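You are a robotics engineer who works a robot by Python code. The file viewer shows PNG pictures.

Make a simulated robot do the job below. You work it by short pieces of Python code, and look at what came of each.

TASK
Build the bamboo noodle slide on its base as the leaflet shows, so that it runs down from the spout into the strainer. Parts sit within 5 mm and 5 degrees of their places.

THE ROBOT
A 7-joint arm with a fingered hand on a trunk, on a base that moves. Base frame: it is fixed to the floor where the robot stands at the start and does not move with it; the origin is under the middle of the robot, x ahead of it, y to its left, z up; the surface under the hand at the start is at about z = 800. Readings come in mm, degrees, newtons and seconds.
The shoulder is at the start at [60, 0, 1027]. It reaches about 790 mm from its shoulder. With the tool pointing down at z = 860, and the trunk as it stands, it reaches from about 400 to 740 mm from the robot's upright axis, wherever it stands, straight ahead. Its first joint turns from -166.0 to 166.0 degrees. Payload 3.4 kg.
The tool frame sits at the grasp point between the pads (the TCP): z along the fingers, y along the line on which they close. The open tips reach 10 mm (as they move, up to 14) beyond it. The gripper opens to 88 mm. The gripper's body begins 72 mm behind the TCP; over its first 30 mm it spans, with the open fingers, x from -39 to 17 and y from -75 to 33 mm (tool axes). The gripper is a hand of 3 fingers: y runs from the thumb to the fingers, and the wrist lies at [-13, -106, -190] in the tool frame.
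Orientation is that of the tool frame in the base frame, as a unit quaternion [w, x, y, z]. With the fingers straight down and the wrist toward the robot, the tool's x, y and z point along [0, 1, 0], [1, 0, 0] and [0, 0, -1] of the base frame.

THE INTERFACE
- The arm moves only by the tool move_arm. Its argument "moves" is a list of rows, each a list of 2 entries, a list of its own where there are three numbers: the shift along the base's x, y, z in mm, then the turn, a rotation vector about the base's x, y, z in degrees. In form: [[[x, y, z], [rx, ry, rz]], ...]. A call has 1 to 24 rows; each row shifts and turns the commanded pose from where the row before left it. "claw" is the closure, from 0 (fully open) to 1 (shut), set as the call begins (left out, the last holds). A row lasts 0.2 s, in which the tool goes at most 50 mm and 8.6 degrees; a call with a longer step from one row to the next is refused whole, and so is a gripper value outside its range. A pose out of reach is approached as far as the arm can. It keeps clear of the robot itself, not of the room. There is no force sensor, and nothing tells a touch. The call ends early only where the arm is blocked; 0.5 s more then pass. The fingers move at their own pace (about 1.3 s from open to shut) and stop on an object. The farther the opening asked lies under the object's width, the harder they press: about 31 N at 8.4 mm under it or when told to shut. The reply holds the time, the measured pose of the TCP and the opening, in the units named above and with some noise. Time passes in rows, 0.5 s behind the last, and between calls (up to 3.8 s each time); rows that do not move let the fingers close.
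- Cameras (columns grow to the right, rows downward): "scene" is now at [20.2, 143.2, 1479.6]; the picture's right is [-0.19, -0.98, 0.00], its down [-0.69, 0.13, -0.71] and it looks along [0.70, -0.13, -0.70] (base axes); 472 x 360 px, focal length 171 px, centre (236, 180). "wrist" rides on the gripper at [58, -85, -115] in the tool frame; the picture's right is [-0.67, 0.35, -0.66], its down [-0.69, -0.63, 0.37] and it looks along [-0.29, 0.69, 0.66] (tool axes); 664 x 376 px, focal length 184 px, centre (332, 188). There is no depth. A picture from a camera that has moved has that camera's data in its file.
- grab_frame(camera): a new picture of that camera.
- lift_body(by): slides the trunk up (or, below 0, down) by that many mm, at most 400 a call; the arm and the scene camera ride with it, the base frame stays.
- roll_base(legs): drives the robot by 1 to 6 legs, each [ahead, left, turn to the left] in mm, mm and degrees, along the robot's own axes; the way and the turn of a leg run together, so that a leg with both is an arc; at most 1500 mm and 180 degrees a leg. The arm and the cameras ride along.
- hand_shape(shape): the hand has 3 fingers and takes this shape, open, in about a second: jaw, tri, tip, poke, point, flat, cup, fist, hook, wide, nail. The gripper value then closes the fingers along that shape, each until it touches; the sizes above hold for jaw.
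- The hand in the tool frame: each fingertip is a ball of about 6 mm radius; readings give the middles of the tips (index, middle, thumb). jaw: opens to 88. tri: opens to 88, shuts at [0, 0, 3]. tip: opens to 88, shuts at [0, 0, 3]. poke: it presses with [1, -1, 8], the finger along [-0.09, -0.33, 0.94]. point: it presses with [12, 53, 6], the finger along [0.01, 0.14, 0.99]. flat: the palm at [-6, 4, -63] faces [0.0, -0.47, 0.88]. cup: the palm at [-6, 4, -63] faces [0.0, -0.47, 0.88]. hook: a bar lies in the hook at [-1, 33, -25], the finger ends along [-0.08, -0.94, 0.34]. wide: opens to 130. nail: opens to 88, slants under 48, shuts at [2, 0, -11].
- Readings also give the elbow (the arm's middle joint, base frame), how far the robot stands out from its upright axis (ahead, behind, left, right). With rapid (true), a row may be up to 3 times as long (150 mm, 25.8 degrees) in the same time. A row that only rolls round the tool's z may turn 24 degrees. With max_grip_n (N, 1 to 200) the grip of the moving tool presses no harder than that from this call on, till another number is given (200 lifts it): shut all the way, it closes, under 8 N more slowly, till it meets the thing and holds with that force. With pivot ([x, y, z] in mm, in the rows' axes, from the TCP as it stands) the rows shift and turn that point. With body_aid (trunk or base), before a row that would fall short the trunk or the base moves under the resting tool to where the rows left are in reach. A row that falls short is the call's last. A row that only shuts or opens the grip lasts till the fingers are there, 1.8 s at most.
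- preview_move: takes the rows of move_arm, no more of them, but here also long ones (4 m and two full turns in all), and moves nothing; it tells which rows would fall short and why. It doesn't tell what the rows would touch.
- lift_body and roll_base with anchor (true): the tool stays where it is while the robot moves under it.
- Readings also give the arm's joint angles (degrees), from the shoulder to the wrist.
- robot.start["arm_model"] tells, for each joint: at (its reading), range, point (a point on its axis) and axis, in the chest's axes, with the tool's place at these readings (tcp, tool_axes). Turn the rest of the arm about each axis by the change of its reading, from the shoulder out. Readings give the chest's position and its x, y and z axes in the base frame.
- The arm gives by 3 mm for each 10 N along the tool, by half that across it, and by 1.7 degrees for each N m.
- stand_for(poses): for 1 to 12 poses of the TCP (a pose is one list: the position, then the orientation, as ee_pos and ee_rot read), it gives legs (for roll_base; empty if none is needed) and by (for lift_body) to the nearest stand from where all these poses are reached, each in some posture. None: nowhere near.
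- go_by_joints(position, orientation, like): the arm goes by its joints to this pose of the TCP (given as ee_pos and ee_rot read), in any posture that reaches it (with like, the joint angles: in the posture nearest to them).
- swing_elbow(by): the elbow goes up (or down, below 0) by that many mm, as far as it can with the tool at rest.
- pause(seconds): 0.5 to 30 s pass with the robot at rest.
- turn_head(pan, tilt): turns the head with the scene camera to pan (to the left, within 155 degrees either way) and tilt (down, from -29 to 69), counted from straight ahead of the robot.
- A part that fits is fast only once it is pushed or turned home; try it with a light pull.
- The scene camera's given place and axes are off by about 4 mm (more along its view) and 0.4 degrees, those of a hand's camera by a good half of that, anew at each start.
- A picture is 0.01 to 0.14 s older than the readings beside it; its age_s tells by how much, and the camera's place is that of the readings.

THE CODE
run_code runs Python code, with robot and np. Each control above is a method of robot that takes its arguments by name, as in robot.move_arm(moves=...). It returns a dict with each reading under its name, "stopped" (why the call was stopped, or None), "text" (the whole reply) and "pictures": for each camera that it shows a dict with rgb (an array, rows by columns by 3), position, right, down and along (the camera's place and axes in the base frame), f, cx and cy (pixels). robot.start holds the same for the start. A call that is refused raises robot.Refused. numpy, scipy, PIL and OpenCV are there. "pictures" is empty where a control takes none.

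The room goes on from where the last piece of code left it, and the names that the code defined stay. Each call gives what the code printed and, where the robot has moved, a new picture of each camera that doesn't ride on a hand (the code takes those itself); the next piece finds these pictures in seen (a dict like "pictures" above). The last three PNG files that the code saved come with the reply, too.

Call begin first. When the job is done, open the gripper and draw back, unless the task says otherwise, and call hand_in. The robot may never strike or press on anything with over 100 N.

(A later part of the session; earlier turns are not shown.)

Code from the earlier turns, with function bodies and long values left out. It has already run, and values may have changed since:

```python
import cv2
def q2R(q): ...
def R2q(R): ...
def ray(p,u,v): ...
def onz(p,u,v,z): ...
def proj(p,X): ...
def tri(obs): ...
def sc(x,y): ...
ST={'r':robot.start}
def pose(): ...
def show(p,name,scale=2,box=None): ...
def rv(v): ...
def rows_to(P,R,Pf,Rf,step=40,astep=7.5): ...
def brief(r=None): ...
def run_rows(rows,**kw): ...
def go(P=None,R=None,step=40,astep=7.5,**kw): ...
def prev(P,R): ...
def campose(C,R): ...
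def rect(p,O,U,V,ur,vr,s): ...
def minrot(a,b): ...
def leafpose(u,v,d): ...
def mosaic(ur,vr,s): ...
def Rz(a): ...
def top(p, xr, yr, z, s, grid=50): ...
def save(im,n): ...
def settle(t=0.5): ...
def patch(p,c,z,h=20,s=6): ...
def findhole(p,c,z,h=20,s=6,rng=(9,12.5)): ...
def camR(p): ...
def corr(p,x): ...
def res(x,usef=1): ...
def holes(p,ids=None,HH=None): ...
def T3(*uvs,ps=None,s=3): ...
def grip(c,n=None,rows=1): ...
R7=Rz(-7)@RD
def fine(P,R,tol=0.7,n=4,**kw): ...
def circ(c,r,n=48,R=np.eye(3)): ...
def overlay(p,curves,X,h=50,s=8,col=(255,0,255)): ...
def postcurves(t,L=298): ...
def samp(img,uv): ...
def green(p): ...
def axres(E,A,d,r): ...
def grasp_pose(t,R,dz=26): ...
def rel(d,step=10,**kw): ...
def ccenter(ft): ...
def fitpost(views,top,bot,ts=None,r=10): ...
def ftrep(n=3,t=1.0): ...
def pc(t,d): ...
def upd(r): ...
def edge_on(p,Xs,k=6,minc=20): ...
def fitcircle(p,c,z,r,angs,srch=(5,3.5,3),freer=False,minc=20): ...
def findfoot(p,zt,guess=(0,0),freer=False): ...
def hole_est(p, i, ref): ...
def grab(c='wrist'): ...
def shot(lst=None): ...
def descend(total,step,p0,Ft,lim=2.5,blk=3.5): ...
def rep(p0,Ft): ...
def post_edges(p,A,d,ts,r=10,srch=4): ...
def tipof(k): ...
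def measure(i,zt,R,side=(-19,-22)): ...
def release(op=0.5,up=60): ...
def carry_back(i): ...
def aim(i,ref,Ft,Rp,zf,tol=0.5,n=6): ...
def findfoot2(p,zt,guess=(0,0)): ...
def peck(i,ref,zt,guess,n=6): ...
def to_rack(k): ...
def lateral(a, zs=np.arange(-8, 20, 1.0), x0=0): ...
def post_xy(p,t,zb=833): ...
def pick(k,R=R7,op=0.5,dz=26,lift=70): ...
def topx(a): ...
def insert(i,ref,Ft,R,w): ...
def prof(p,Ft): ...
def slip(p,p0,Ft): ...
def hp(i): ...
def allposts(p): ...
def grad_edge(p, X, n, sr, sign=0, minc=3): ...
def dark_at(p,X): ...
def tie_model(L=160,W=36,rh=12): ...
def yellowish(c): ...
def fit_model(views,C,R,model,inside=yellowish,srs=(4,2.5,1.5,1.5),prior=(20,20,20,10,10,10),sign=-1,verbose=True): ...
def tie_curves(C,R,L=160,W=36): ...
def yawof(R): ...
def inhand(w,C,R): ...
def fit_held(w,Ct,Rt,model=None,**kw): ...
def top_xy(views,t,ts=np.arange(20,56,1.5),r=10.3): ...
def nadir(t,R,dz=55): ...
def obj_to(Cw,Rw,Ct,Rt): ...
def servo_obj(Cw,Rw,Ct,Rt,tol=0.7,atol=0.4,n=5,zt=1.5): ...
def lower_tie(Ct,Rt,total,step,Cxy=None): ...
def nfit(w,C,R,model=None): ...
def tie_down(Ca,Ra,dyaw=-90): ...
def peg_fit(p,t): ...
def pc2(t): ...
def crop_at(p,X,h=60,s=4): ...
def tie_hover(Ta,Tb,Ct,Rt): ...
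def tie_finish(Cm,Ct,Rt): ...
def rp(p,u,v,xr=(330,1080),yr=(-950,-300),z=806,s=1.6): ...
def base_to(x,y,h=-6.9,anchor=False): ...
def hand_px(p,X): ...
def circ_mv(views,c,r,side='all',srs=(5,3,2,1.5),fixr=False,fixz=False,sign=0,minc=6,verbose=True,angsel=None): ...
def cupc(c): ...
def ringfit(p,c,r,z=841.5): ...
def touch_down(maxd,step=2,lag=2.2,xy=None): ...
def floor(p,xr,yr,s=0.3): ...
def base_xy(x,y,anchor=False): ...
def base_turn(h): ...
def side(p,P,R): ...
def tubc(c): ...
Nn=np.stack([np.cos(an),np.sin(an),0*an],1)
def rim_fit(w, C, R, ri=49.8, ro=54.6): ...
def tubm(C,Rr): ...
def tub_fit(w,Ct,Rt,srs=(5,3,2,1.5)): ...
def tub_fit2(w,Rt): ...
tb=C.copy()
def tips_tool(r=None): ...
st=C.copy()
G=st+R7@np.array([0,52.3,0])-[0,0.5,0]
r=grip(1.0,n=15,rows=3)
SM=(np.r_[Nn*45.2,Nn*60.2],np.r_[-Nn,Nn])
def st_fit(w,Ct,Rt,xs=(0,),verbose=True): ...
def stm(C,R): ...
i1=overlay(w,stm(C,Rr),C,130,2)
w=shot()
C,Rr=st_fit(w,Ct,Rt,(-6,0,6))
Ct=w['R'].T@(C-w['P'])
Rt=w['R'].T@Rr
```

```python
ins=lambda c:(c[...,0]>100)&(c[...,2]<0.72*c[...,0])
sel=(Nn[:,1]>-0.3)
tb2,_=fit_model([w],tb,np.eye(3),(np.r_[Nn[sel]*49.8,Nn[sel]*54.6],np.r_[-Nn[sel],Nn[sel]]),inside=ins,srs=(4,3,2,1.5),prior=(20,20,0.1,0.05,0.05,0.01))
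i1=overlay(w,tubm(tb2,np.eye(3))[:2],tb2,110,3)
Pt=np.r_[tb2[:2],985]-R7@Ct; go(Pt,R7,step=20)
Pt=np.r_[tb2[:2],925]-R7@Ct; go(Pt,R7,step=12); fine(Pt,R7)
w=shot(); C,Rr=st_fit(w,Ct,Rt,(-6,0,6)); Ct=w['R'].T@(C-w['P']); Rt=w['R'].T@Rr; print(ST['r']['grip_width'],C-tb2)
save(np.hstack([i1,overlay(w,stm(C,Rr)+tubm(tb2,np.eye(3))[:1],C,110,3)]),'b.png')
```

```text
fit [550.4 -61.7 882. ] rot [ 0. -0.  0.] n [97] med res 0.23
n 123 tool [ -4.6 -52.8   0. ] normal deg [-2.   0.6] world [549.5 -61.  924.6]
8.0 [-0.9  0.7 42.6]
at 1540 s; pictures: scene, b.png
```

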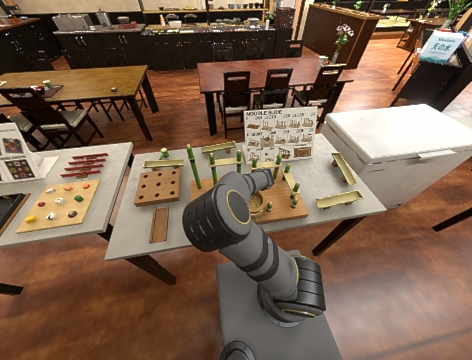

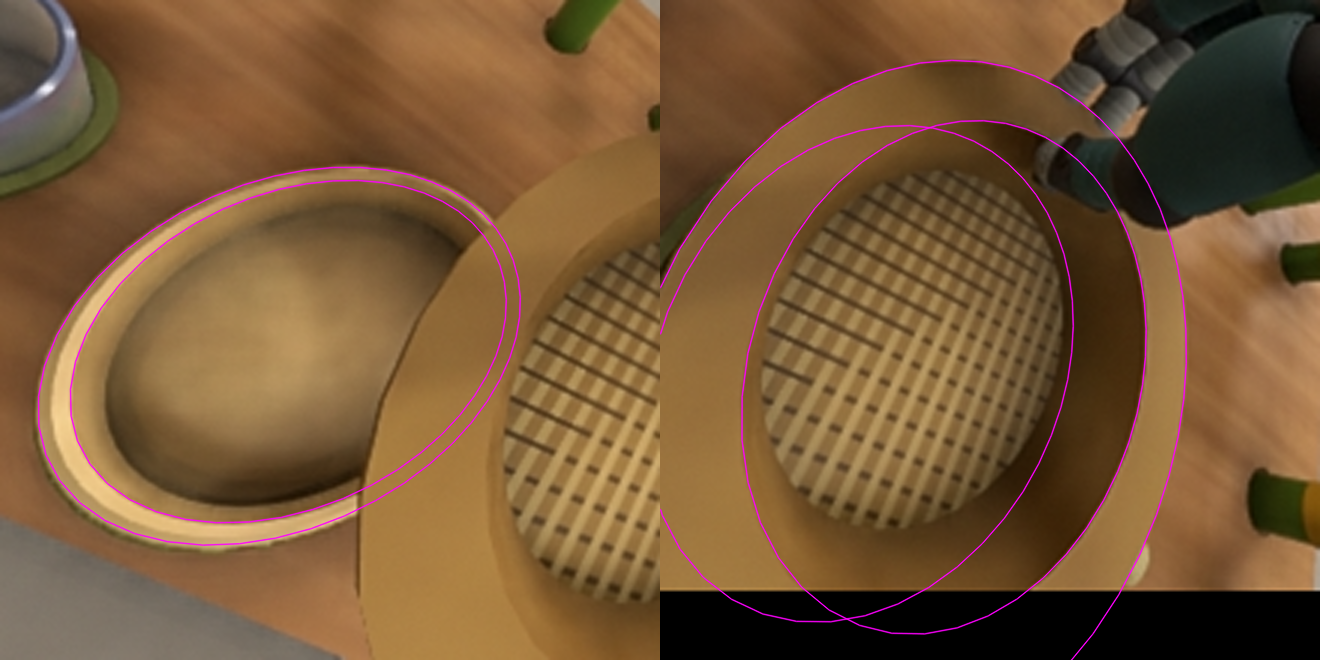

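```python
tbm=np.array([550.7,-61.3,882])
for zt in (908,898,893,890):
    e=C-tbm; rel(np.r_[-0.8*e[:2],zt-C[2]],4)
    w=shot(); C,Rr=st_fit(w,Ct,Rt,(-3,0,3)); Ct=w['R'].T@(C-w['P']); Rt=w['R'].T@Rr; print(pose()[0],ST['r']['grip_width'])
save(overlay(w,stm(C,Rr),C,130,3),'b.png')
```

```text
n 117 tool [ -4.6 -52.9  -0.2] normal deg [-1.7  0.5] world [549.5 -61.  907.8]
[605.6 -64.1 907.2] 7.8
n 120 tool [ -4.7 -53.   -0.3] normal deg [-1.8  0.4] world [552.  -61.3 897.7]
[604.4 -63.9 897.5] 7.7
n 114 tool [ -2.9 -53.2  -0.7] normal deg [-1.1  1. ] world [552.  -59.3 892.9]
[604.4 -64.7 892.8] 7.8
n 112 tool [ -3.1 -53.   -2.1] normal deg [0.4 0.3] world [551.4 -61.6 891.2]
[602.2 -66.6 890.1] 7.7
at 1547 s; pictures: scene, b.png
```

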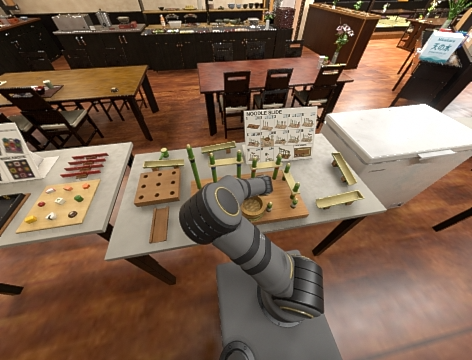

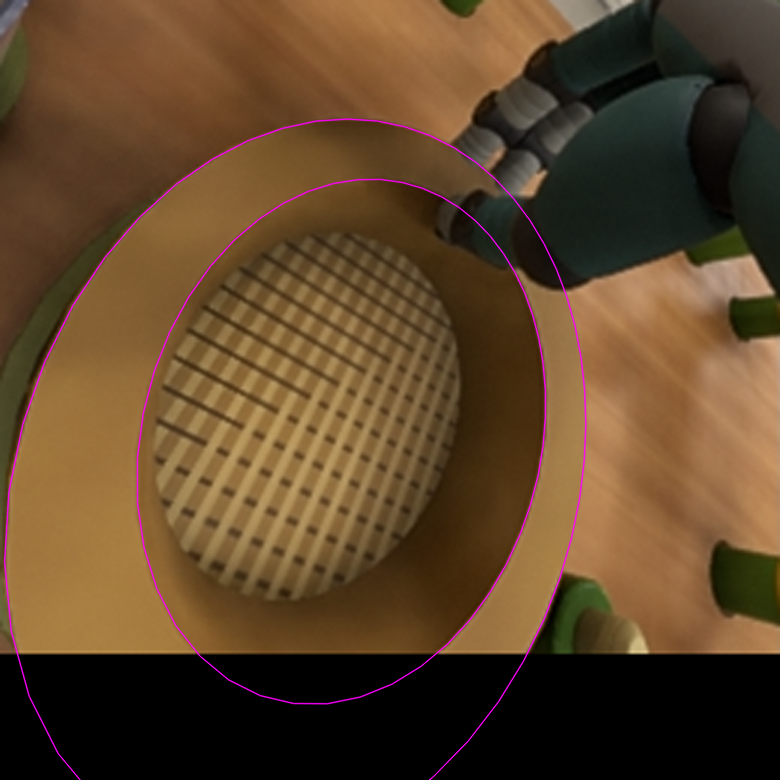

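```python
grip(0.8,n=200); grip(0.62)
rel([0,0,15],5); rel([0,0,35],12)
V=[]; w=shot(V)
for P in ([560,-40,955],[600,-90,955],[540,-100,965]):
    go(P,R7,step=20); shot(V)
C,Rr=fit_model(V,[551,-61,890.5],np.eye(3),SM,inside=lambda c:(c[...,0]>90)&(c[...,2]<0.6*c[...,0]),sign=0,srs=(3,2,1.5),prior=(20,20,20,20,20,0.01))
STR=C.copy()
ims=[overlay(p,stm(C,Rr),C,110,2) for p in V]
save(np.vstack([np.hstack(ims[:2]),np.hstack(ims[2:])]),'b.png')
```

```text
fit [550.2 -62.7 891.2] rot [-1.2 -0.4  0. ] n [145, 147, 155, 160] med res 0.39
at 1557 s; pictures: scene, b.png
```

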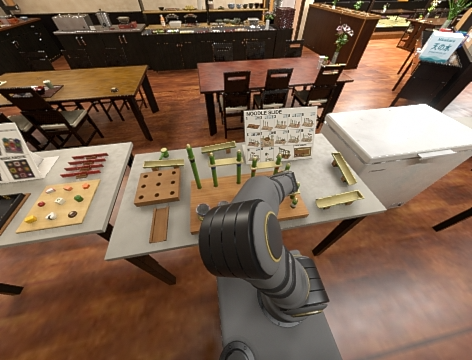

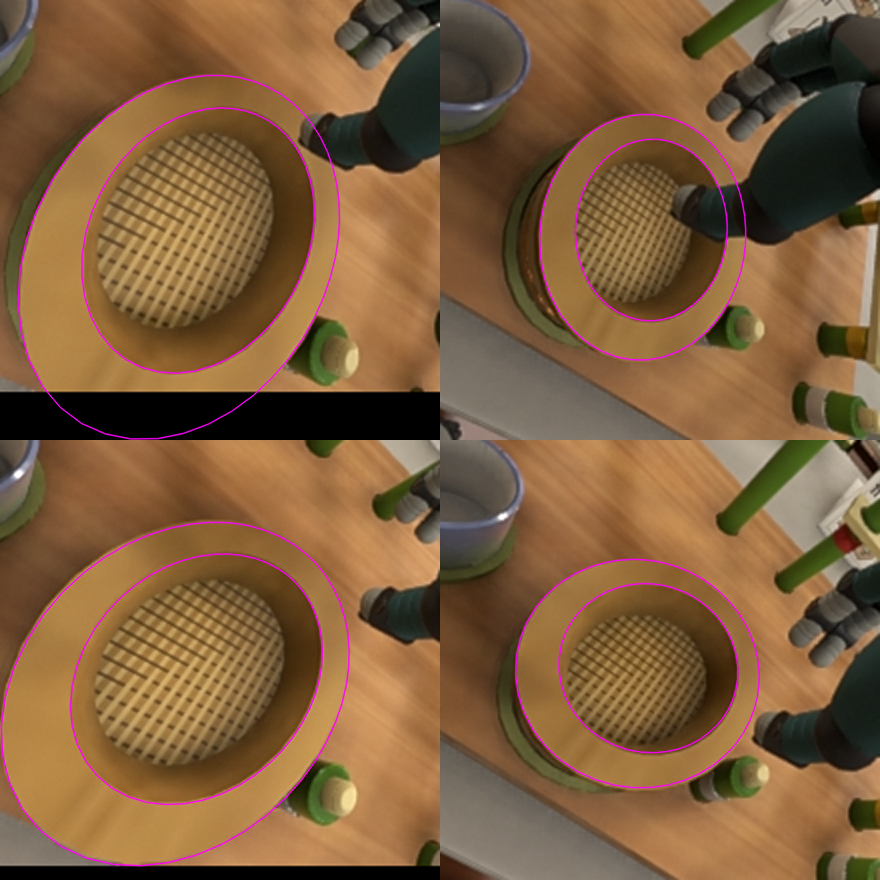

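```python
go([560,-100,1040],R7,step=25,claw=0.15)
base_xy(0,-400)
G1=[]
for P in ([470,-500,1000],[500,-460,920],[500,-560,920],[500,-640,920],[540,-540,920],[430,-520,900]):
    go(P,R7,step=25); shot(G1)
brief()
ims=[cv2.resize(p['rgb'][:,:440],None,fx=1.3,fy=1.3,interpolation=cv2.INTER_CUBIC) for p in G1]
save(np.vstack([np.hstack(ims[:3]),np.hstack(ims[3:])]),'b.png')
```

```text
go err [-3.   0.8  0.2] 0.1
base [3.1, -393.0, -6.5] tcp [420.4, -474.2, 1041.2] [89.5, -39.9, 64.8, 132.9, 71.8, 48.5, -62.3]
go err [ 1.5  1.1 -2.4] 0.2
t 1572.4 pos [ 432.  -520.7  901.1] q [-0.001, 0.747, 0.665, 0.003] w 75.6 J [ 130.2  -42.7  107.1  134.5  110.8   44.7 -101.7] elb [ 216.  -297.3 1282.9] base [3.2, -392.8, -6.5] chestz 1096.1
at 1572 s; pictures: scene, b.png
```

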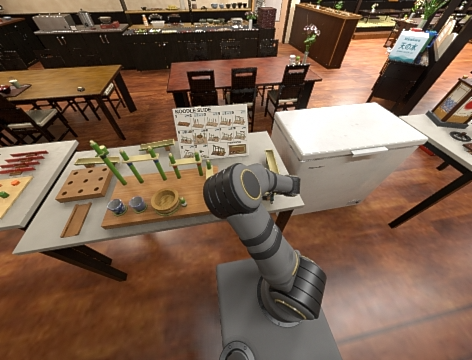

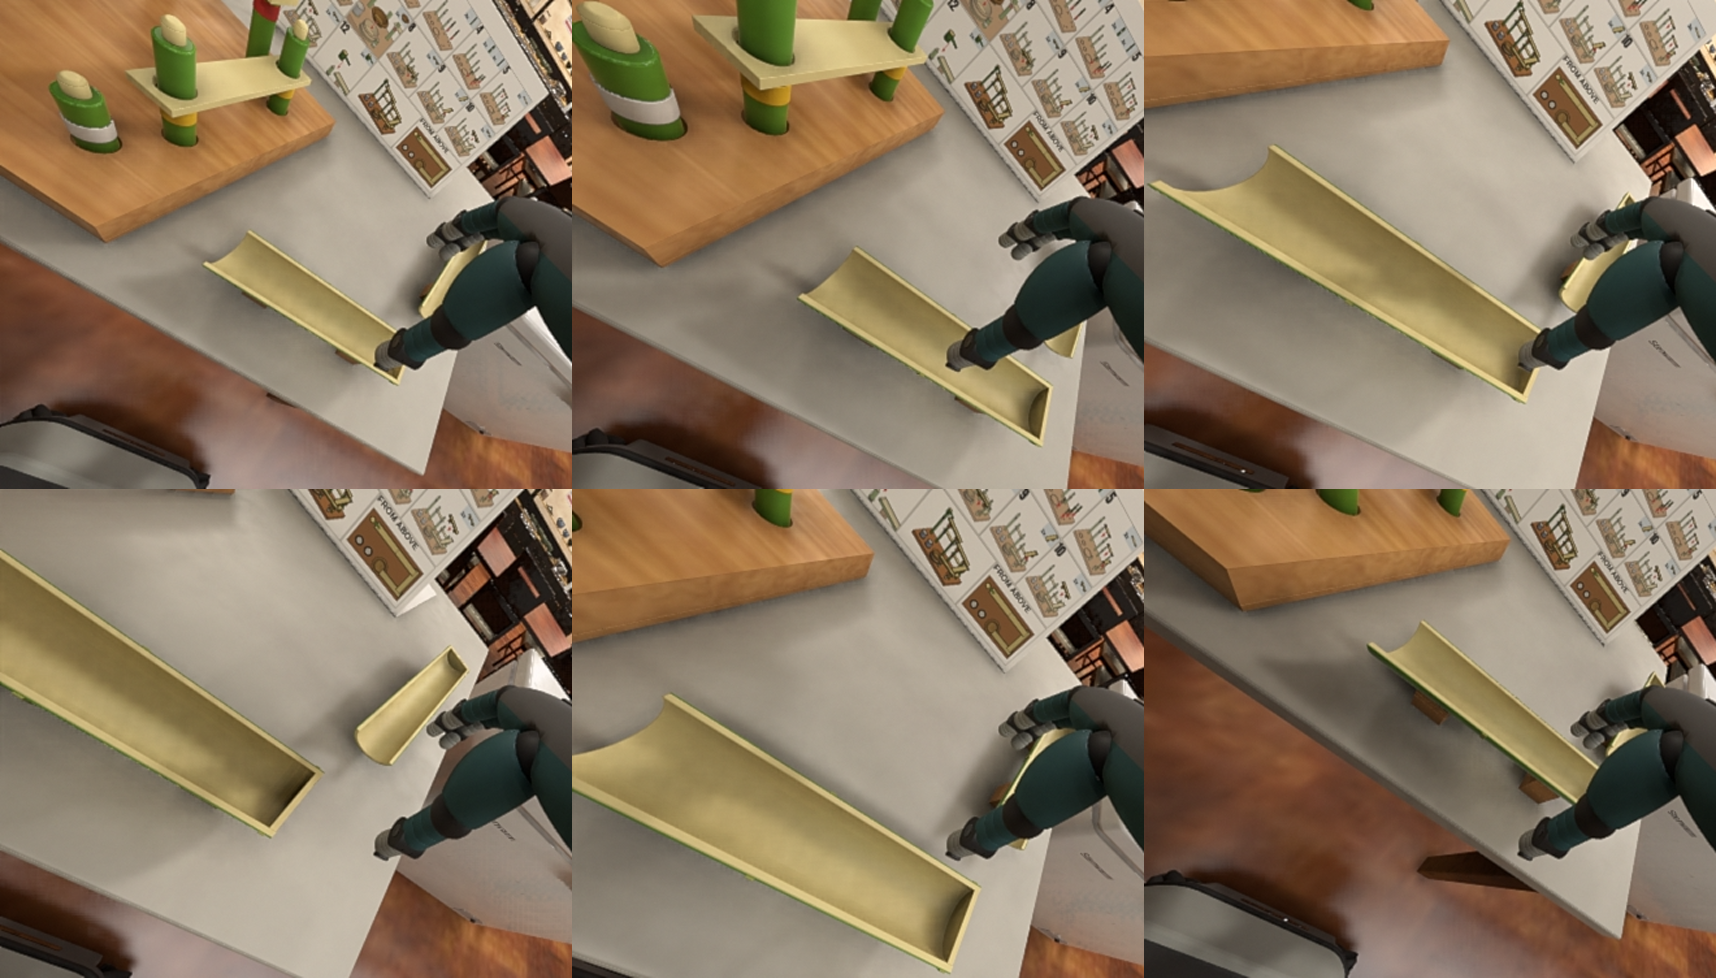

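```python
def pitch(R,deg):
    # fingers swing toward tool +y (away from the robot)
    return R@rv(np.array([-deg,0,0.]))
Rp=pitch(R7,40); print(Rp[:,2])
grip(0.9)
for P in ([470,-560,915],):
    print(prev(P,Rp))
```

```text
[ 0.6 -0.1 -0.8]
every row is in reach
fingertips at the last pose, as now bent (base frame): [[479.0, -554.0, 918.0], [477.0, -568.0, 918.0], [462.0, -559.0, 905.0]]
at 1574 s; pictures: scene
```

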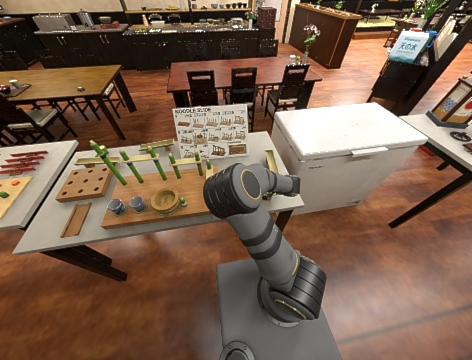

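```python
for d,P in ((40,[415,-560,840]),(25,[415,-560,835]),(25,[400,-620,830]),(25,[420,-500,835])):
    print(d,P,prev(P,pitch(R7,d)))
print(ST['r']['stands out'])
upd(robot.turn_head(pan=150,tilt=55)); a=grab('scene')
upd(robot.turn_head(pan=-150,tilt=55)); b=grab('scene')
upd(robot.turn_head(pan=0,tilt=50))
save(cv2.resize(np.hstack([a['rgb'],b['rgb']]),None,fx=1.5,fy=1.5),'b.png')
```

```text
40 [415, -560, 840] would fall short: row 2 (row 2: joint 1, 5 at its end (1 is at the shoulder); short by 12.0 mm and 6.0 degrees; another posture of the arm reaches the last pose; with body_aid the robot looks for a place from which the rows are in reach)
fingertips at the last pose, as now bent (base frame): [[424.0, -554.0, 843.0], [422.0, -568.0, 843.0], [407.0, -559.0, 830.0]]
25 [415, -560, 835] every row is in reach
fingertips at the last pose, as now bent (base frame): [[425.0, -554.0, 836.0], [423.0, -568.0, 836.0], [405.0, -558.0, 827.0]]
25 [400, -620, 830] every row is in reach
fingertips at the last pose, as now bent (base frame): [[410.0, -614.0, 831.0], [408.0, -628.0, 831.0], [390.0, -618.0, 822.0]]
25 [420, -500, 835] would fall short: row 1 (row 1: joint 3, 4, 5 at its end (1 is at the shoulder); short by 5.0 mm and 2.0 degrees; another posture of the arm reaches the last pose; with body_aid the robot looks for a place from which the rows are in reach)
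fingertips at the last pose, as now bent (base frame): [[430.0, -494.0, 836.0], [428.0, -508.0, 836.0], [410.0, -498.0, 827.0]]
[483.0, 279.0, 279.0, 264.0]
at 1584 s; pictures: scene, b.png
```

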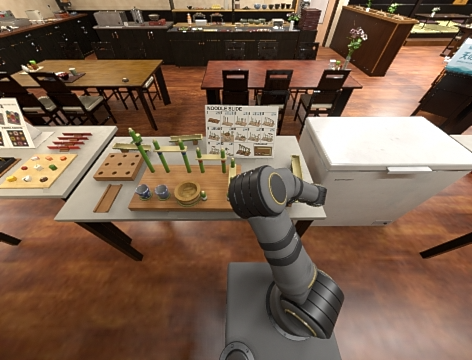

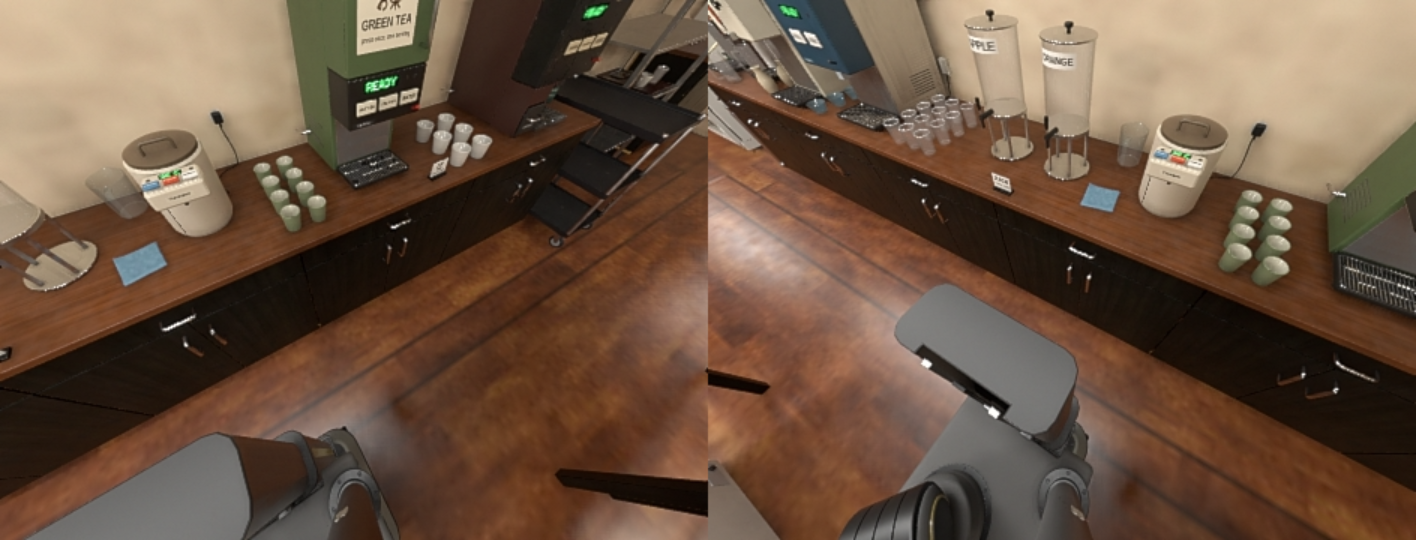

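```python
for i,n in ((1,'a.png'),(2,'b.png'),(4,'c.png')):
    show(G1[i],n,3,(0,80,440,376))
```

```text
at 1584 s; pictures: a.png, b.png, c.png
```

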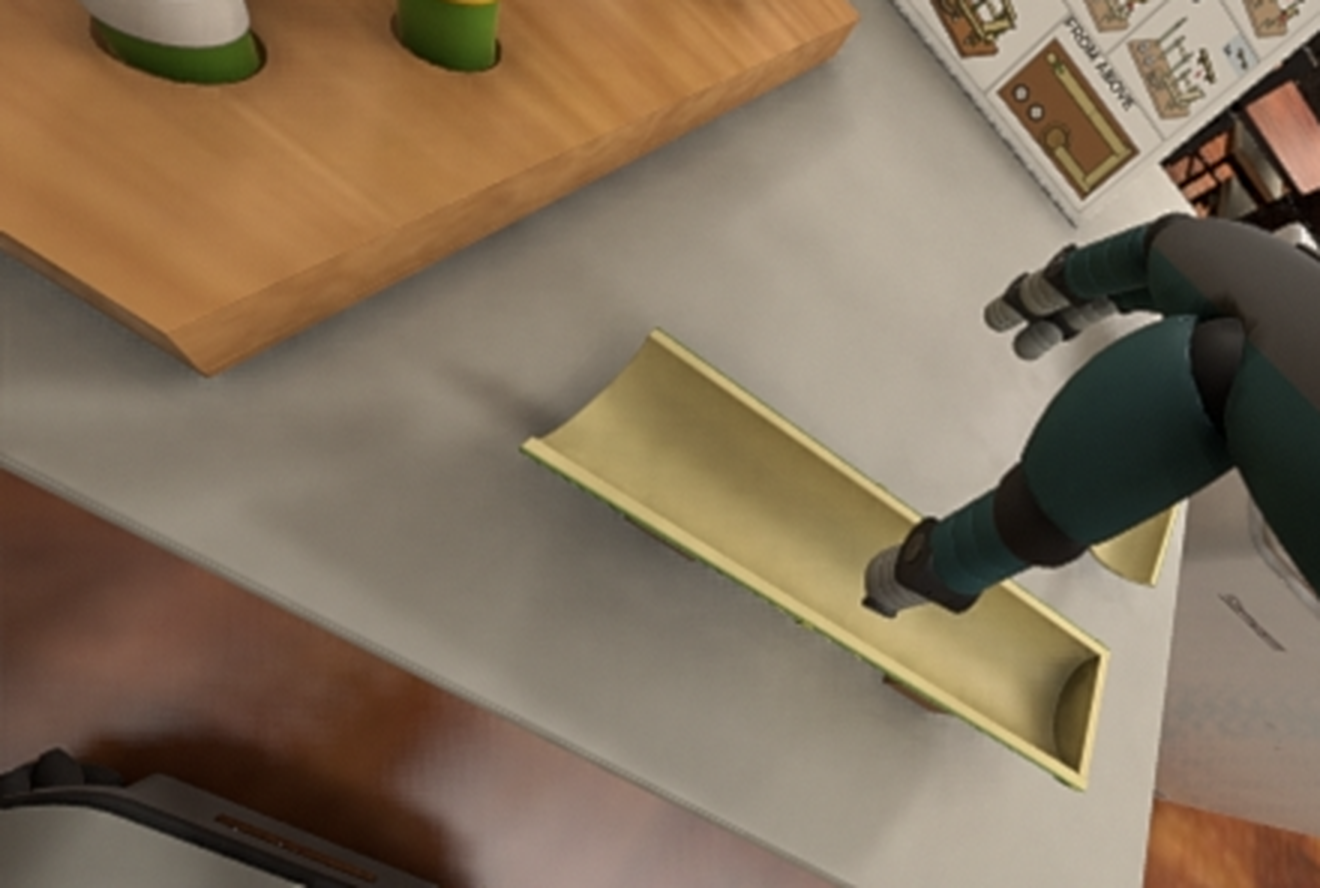

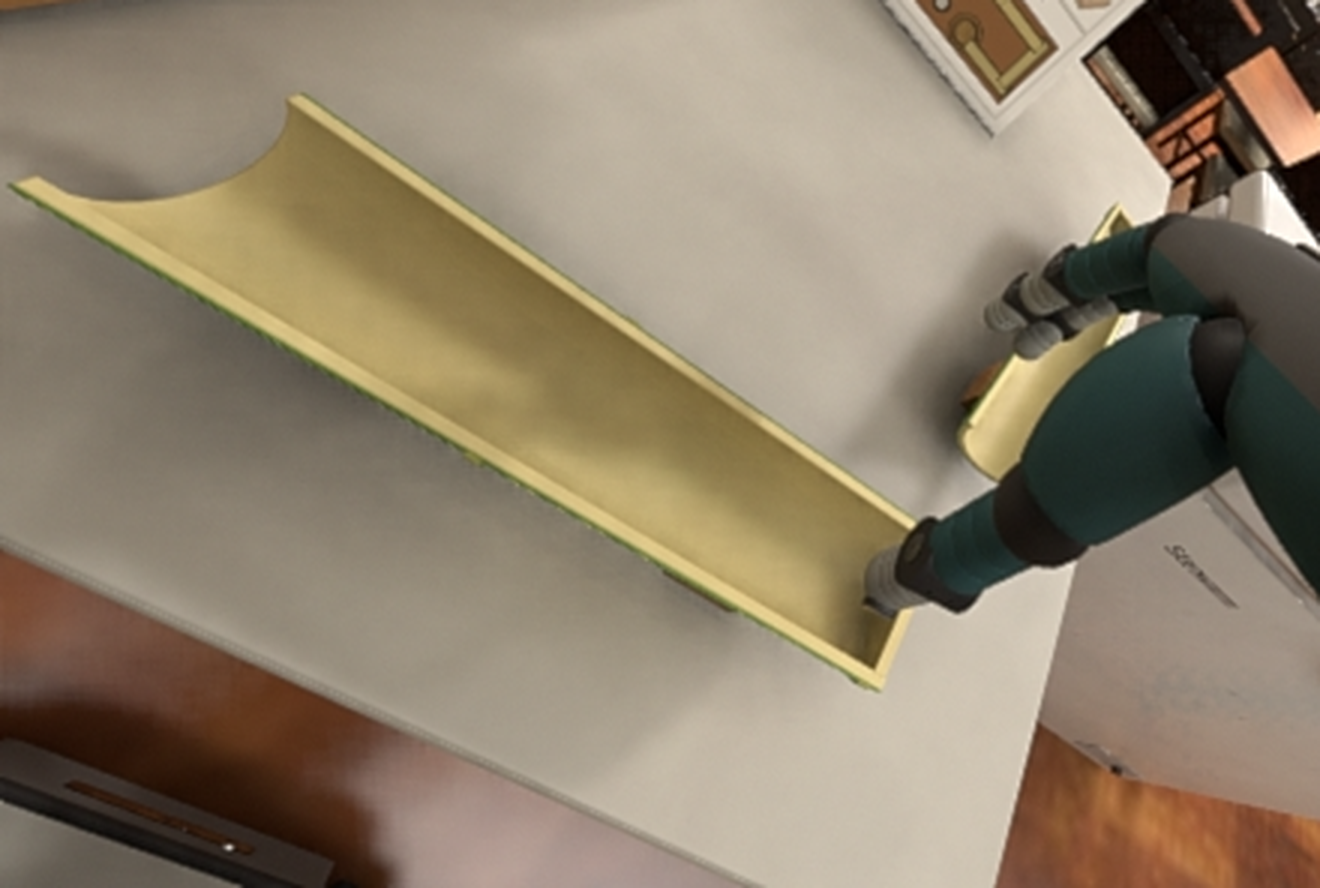

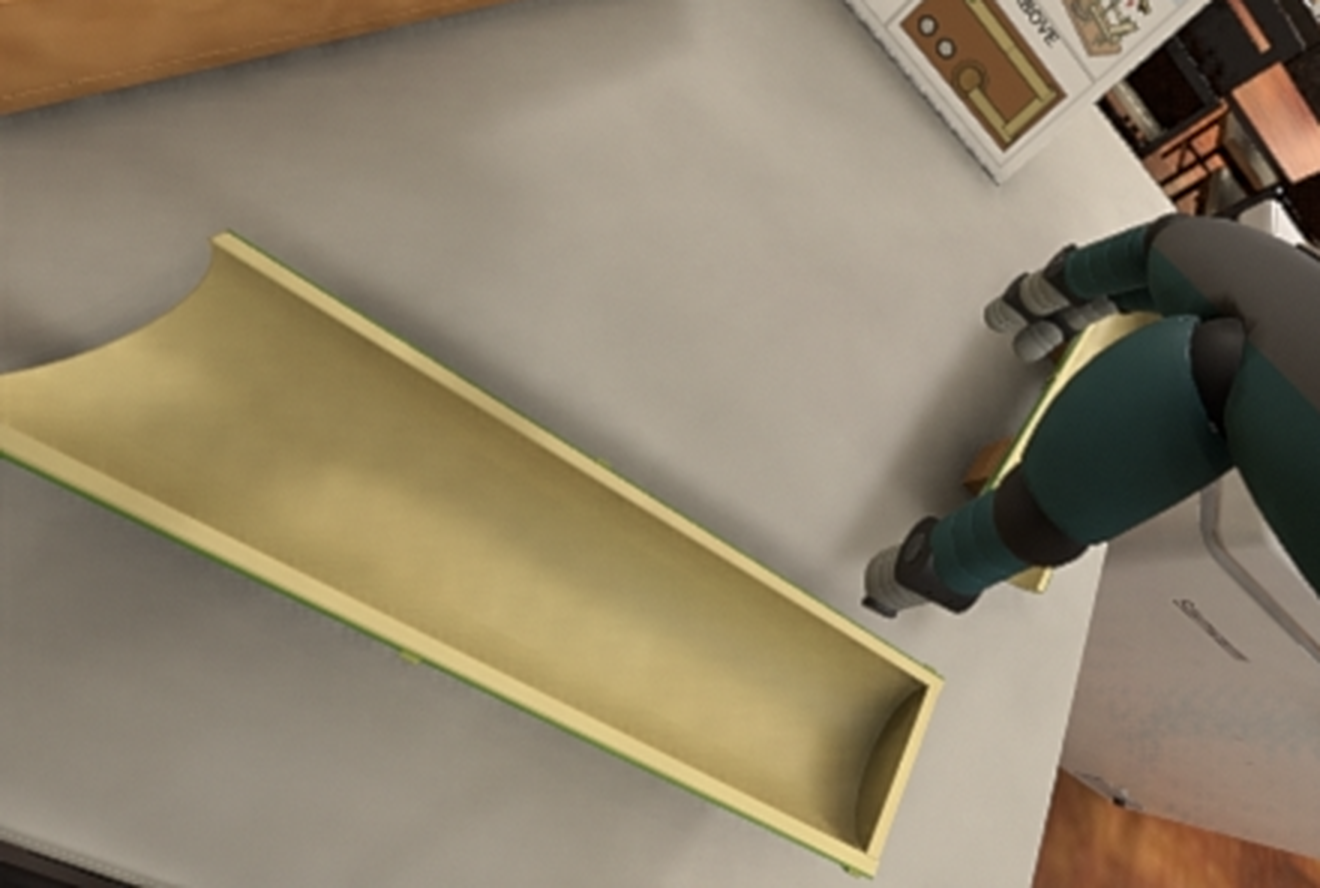

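```python
ps=[G1[1],G1[2],G1[4]]
def o(u,v): return (u,v+240)
cn={}
cn['on']=T3(o(521,446),o(10,185),None,ps=ps)
cn['of']=T3(o(657,329),o(302,93),o(229,230),ps=ps)
cn['cn']=T3(o(1085,789),o(881,690),o(872,877),ps=ps)
cn['cf']=T3(o(1110,652),None,o(944,681),ps=ps)
for k,v in cn.items(): print(k,v)
a=(cn['on'][0]+cn['of'][0])/2; b=(cn['cn'][0]+cn['cf'][0])/2
print(np.linalg.norm(b-a),np.degrees(np.arcsin((b-a)[2]/np.linalg.norm(b-a))),np.degrees(np.arctan2(*(b-a)[1::-1])),np.linalg.norm(cn['on'][0]-cn['of'][0]),np.linalg.norm(cn['cn'][0]-cn['cf'][0]))
```

```text
on (array([ 464.7, -376.3,  839.8]), np.float64(0.2))
of (array([ 513.3, -381.2,  841.1]), np.float64(1.1))
cn (array([ 444.7, -594.9,  861.4]), np.float64(0.2))
cf (array([ 493. , -600.2,  860.7]), np.float64(0.2))
220.686927196444 5.35486669029257 -95.27026476897721 48.8321295042647 48.63637127848189
at 1584 s; pictures: none, as the robot has not moved
```

```python
Rp=pitch(R7,25)
go([410,-565,900],Rp,step=20)
for P in ([408,-565,838],[400,-620,838]):
    go(P,Rp,step=15); shot(G1)
brief()
go([405,-600,905],Rp,step=20); go([430,-560,920],R7,step=20)
show(G1[-2],'a.png',5,(100,90,360,300)); show(G1[-1],'b.png',5,(60,60,320,270))
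```

```text
t 1589.6 pos [ 400.8 -620.4  838. ] q [0.159, 0.731, 0.648, 0.143] w 7.8 J [ 164.1  -71.1  124.6  132.6  152.8   89.3 -133.4] elb [ 316.6 -387.7 1163.1] base [3.2, -392.8, -6.5] chestz 1095.2
go err [ 2.4 -0.8  3. ] 0.7
at 1592 s; pictures: scene, a.png, b.png
```

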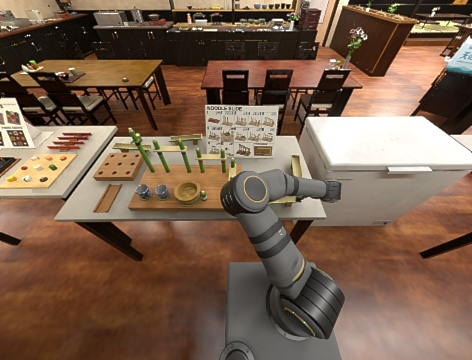

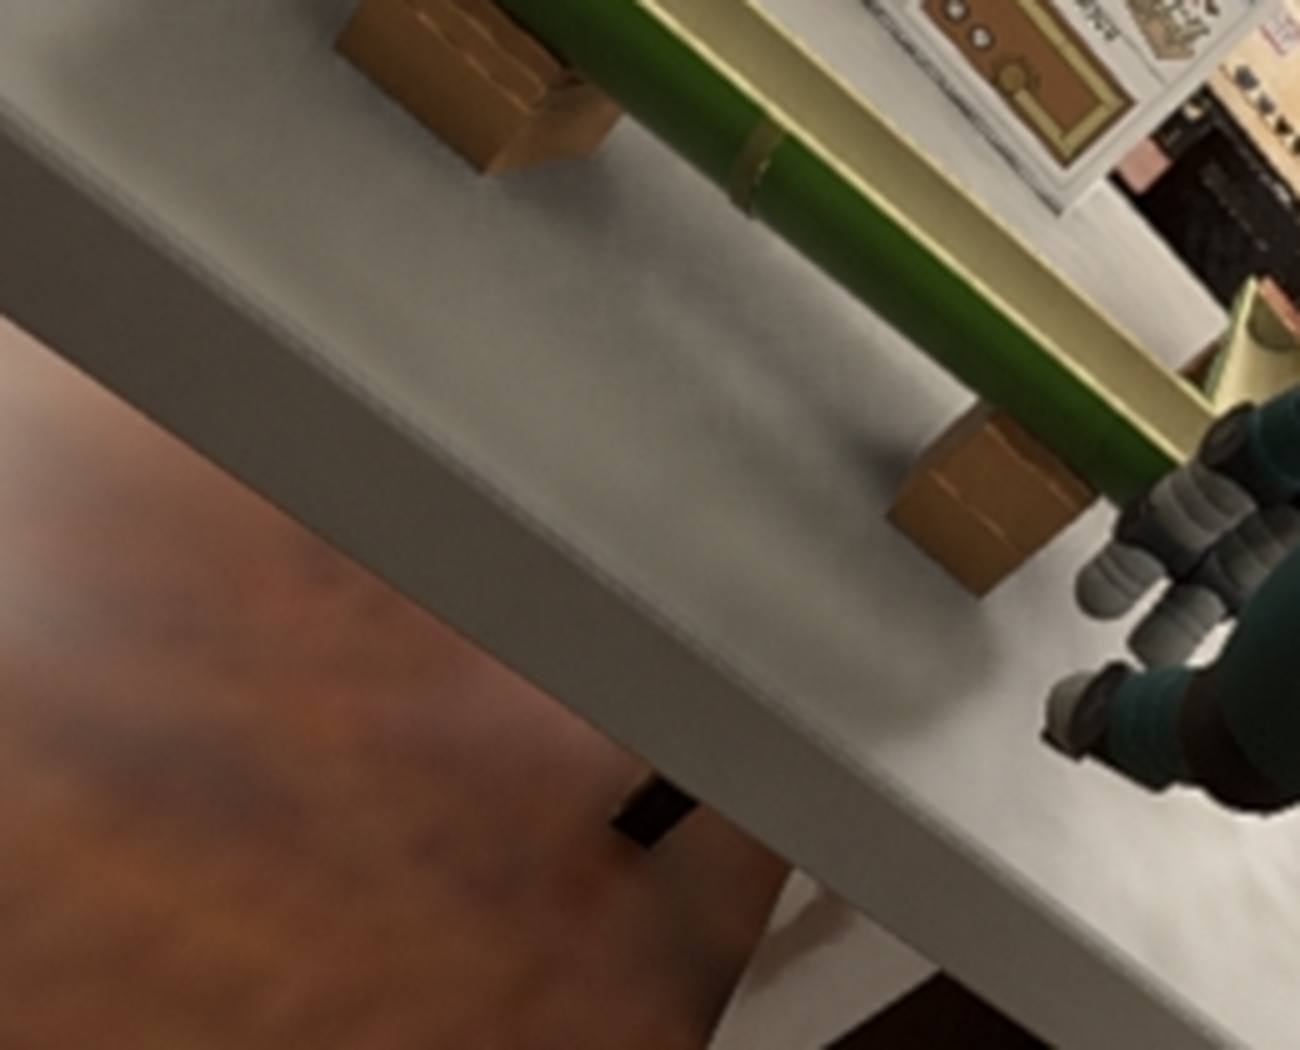

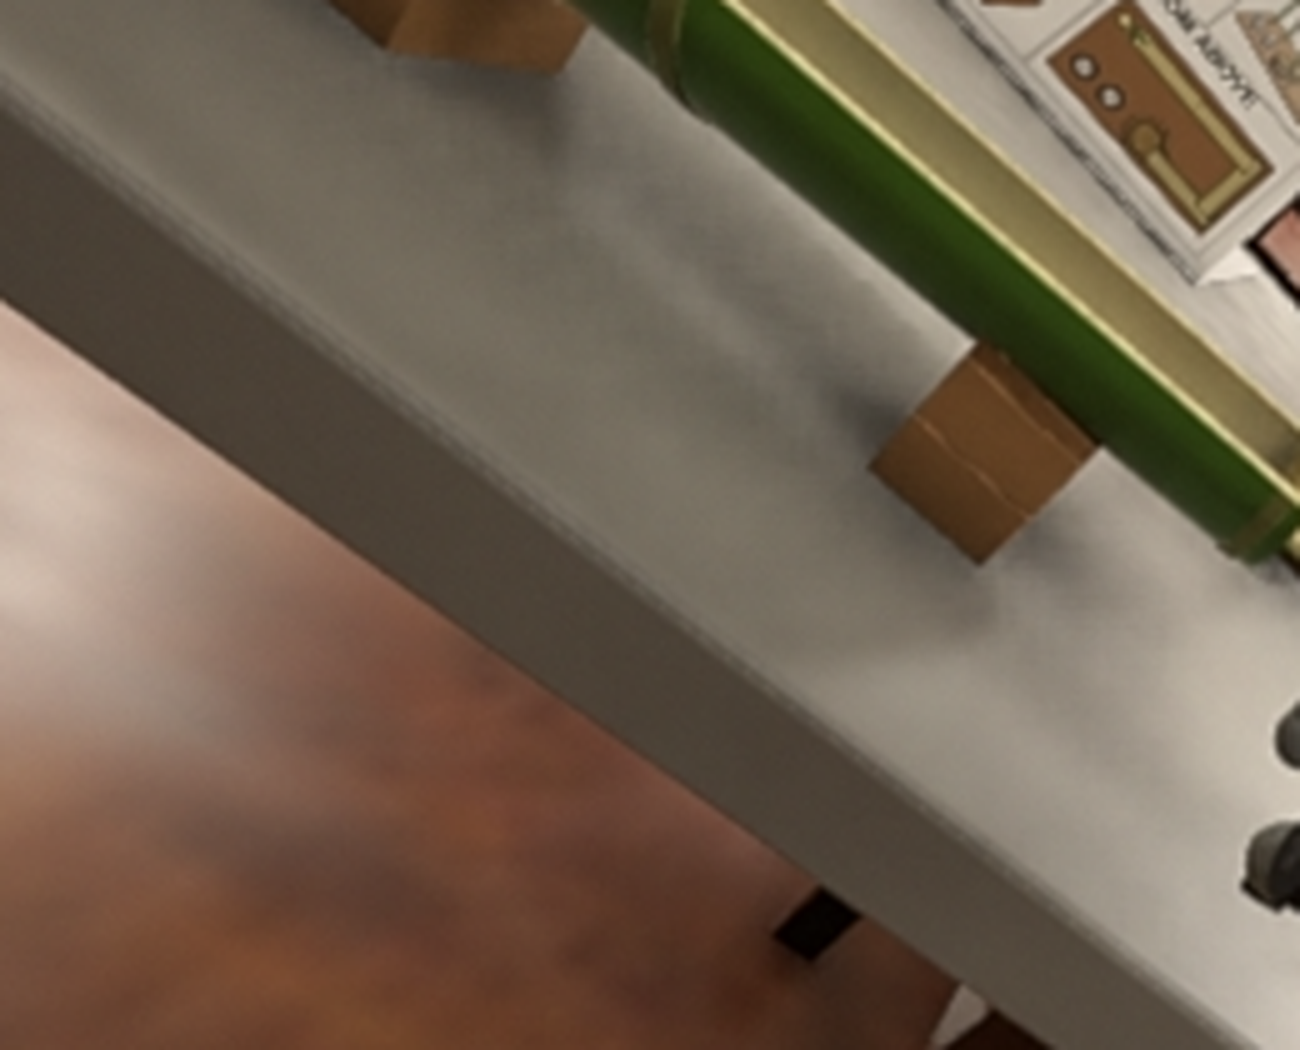

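```python
A,B=G1[-2],G1[-1]
fa=lambda u,v:(A,100+u/5,90+v/5); fb=lambda u,v:(B,60+u/5,60+v/5)
h=(b-a).copy(); h[2]=0; ex=h/np.linalg.norm(h); ey=np.cross([0,0,1],ex)   # ex: open->closed
O=(a+b)/2; O[2]=802
def gf(X): return np.array([(X-O)@ex,(X-O)@ey,X[2]-802])
for n,obs in (('T1 bl',[fa(886,516),fb(868,467)]),('T1 br',[fa(978,598),fb(981,565)]),('S br',[fa(486,175),fb(388,49)]),('S br far',[fa(596,150),fb(559,72)]),('T tr',[fa(1099,495),fb(1102,444)])):
    X,e=tri(obs); print(n,X,gf(X),np.abs(e).max(),[gf(onz(*o_,802)) for o_ in obs])
print('S bl',gf(onz(*fa(333,46),802)))
ims=[rect(p,O-ey*14,ex,np.array([0,0,1.]),(-125,125),(-10,75),5) for p in (A,B,G1[5])]
ims=[im.copy() for im in ims]
for im in ims:
    for x in range(-120,121,20): cv2.line(im,((x+125)*5,415),((x+125)*5,425),(255,0,255),1); cv2.putText(im,str(x),((x+125)*5-10,410),0,0.4,(255,0,255),1)
    for z in range(0,70,10): cv2.line(im,(0,(75-z)*5),(12,(75-z)*5),(255,0,255),1); cv2.putText(im,str(z),(14,(75-z)*5+4),0,0.4,(255,0,255),1)
save(np.vstack(ims),'b.png')
```

```text
T1 bl [ 453.2 -532.2  804.3] [ 46.2 -21.6   2.3] 0.3 [array([ 46.9, -17.1,   0. ]), array([ 45.7, -18.8,   0. ])]
T1 br [ 452.  -558.9  803.1] [ 72.9 -20.3   1.1] 0.1 [array([ 73.5, -18.2,   0. ]), array([ 72.9, -18.8,   0. ])]
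S br [ 461.  -442.1  804.7] [-44.2 -22.1   2.7] 0.3 [array([-46.1, -17.1,   0. ]), array([-47.1, -18.2,   0. ])]
S br far [ 495.2 -444.9  804.7] [-44.6  12.3   2.7] 0.4 [array([-46.6,  18.8,   0. ]), array([-47.2,  16.4,   0. ])]
T tr [ 454.1 -559.4  839.2] [ 73.2 -18.2  37.2] 0.1 [array([102.2,  74.7,   0. ]), array([71.5, 74.3,  0. ])]
S bl [-74.2 -17.5   0. ]
at 1592 s; pictures: b.png
```

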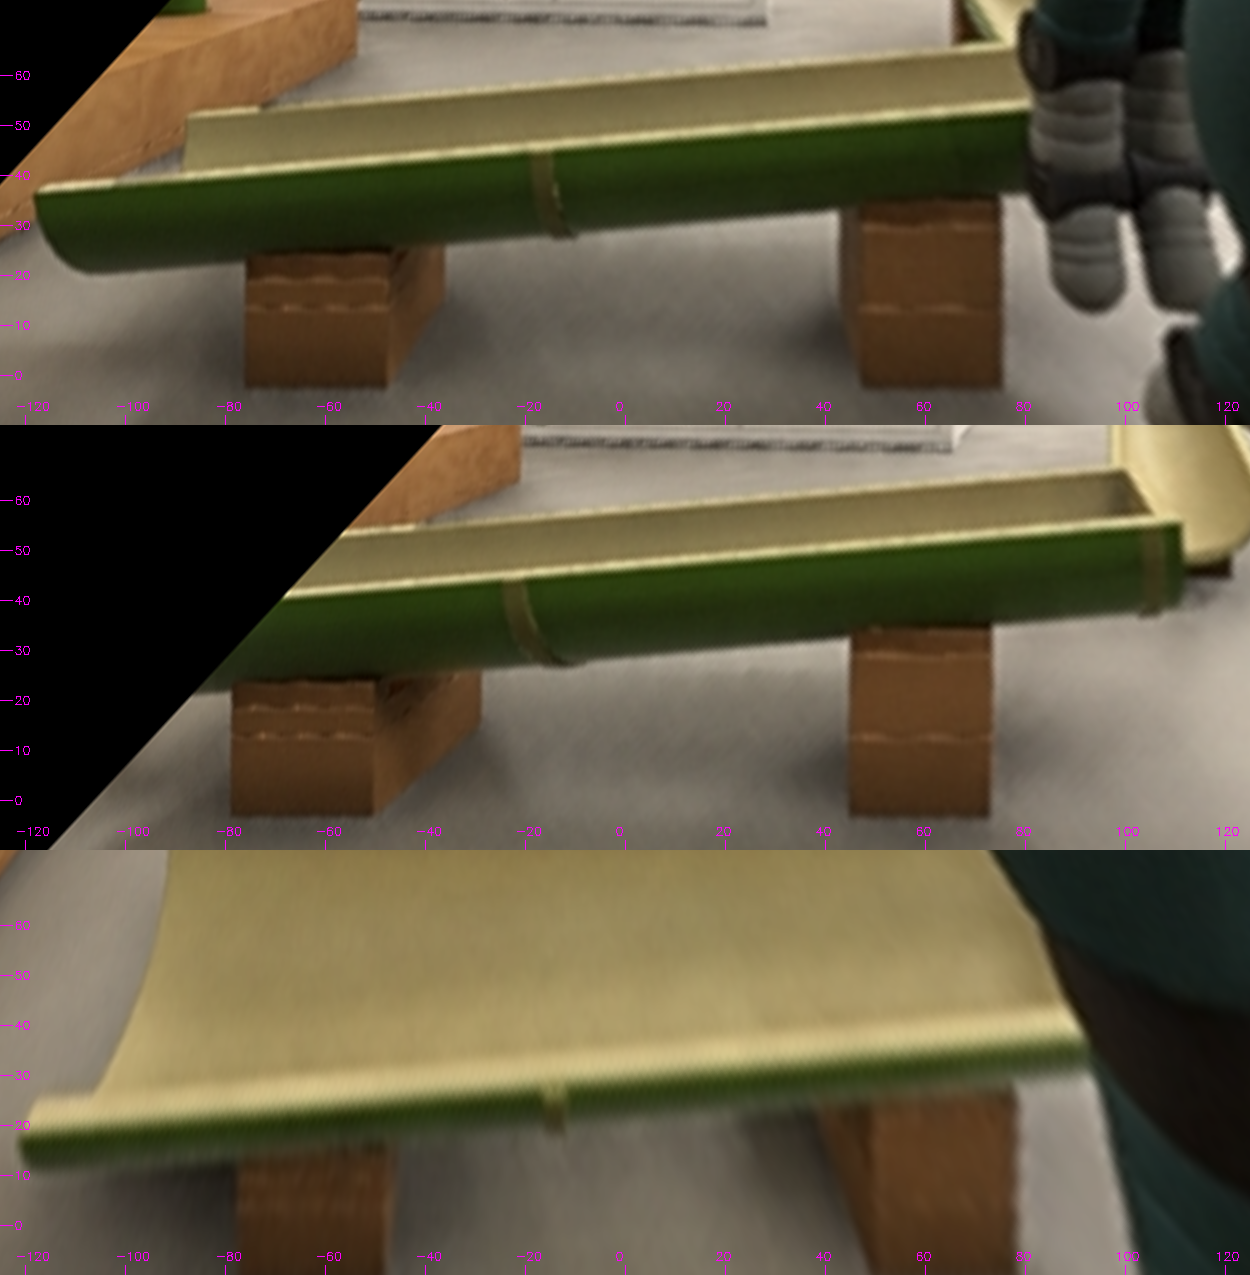

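```python
GD=dict(sl=5.3,h=48.7,L1=110.3,L0=110.3,wo=23.6,wi=20.2,te=3.6,fx=13.8,fy=17.7,ri=20.3,dz=1.5)
def gmodel(D):
    s=np.radians(D['sl']); a=np.array([np.cos(s),0,np.sin(s)]); n=np.array([-np.sin(s),0,np.cos(s)]); y=np.array([0,1.,0]); x=np.array([1.,0,0]); z=np.array([0,0,1.]); o=np.array([0,0,D['h']])
    M=[];N=[];T=[];K=[]
    def add(m,nn,t,k): M.append(m);N.append(nn);T.append(t);K.append(k)
    for u in np.arange(-104,101,6.):
        for sg in (1,-1):
            add(o+a*u+y*sg*D['wo'],y*sg,a,'o+' if sg>0 else 'o-')
            add(o+a*u+y*sg*D['wi'],-y*sg,a,'i+' if sg>0 else 'i-')
    for v in np.arange(-17,17.1,3.4):
        add(o+a*D['L1']+y*v,a,y,'eo'); add(o+a*(D['L1']-D['te'])+y*v,-a,y,'ei')
    for an in np.radians(np.arange(-60,61,8)):
        rr=y*np.sin(an)-n*np.cos(an)
        add(o-a*D['L0']+n*D['dz']+rr*D['ri'],-a,y*np.cos(an)+n*np.sin(an),'arc')
    for fx in (-60,60):
        for sg in (1,-1):
            for u in np.arange(-10,10.1,2.5): add(np.array([fx+u,sg*D['fy'],0]),-z,x,'f+' if sg>0 else 'f-')
    return np.array(M),np.array(N),np.array(T),np.array(K)
def gcurves(C,R,D=None):
    D=D or GD; s=np.radians(D['sl']); a=np.array([np.cos(s),0,np.sin(s)]); n=np.array([-np.sin(s),0,np.cos(s)]); y=np.array([0,1.,0]); o=np.array([0,0,D['h']])
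    an=np.radians(np.linspace(-86,86,20))[:,None]
    cs=[np.array([o-a*D['L0']+y*D['wo'],o+a*D['L1']+y*D['wo'],o+a*D['L1']-y*D['wo'],o-a*D['L0']-y*D['wo']]),
        np.array([o-a*D['L0']+y*D['wi'],o+a*(D['L1']-D['te'])+y*D['wi'],o+a*(D['L1']-D['te'])-y*D['wi'],o-a*D['L0']-y*D['wi']]),
        o-a*D['L0']+n*D['dz']+(y*np.sin(an)-n*np.cos(an))*D['ri']]
    for fx in (-60,60):
        cs.append(np.array([[fx+i*D['fx'],j*D['fy'],0] for i,j in ((-1,-1),(1,-1),(1,1),(-1,1),(-1,-1))]))
    return [C+c@R.T for c in cs]
def ovfull(p,curves,s=3,box=(0,0,480,376),col=(255,0,255)):
    im=cv2.resize(np.ascontiguousarray(p['rgb'][box[1]:box[3],box[0]:box[2]]),None,fx=s,fy=s,interpolation=cv2.INTER_CUBIC)
    for c in curves:
        if ((c-p['position'])@p['along']).min()<5: continue
        uv=(proj(p,c)-box[:2])*s-0.5
        cv2.polylines(im,[np.round(uv*8).astype(np.int32)],False,col,1,cv2.LINE_AA,3)
    return im
Cg=O.copy(); Rg=np.stack([ex,ey,[0,0,1.]],1)
save(ovfull(G1[2],gcurves(Cg,Rg)),'a.png'); save(ovfull(G1[6],gcurves(Cg,Rg)),'b.png')
```

```text
at 1592 s; pictures: a.png, b.png
```

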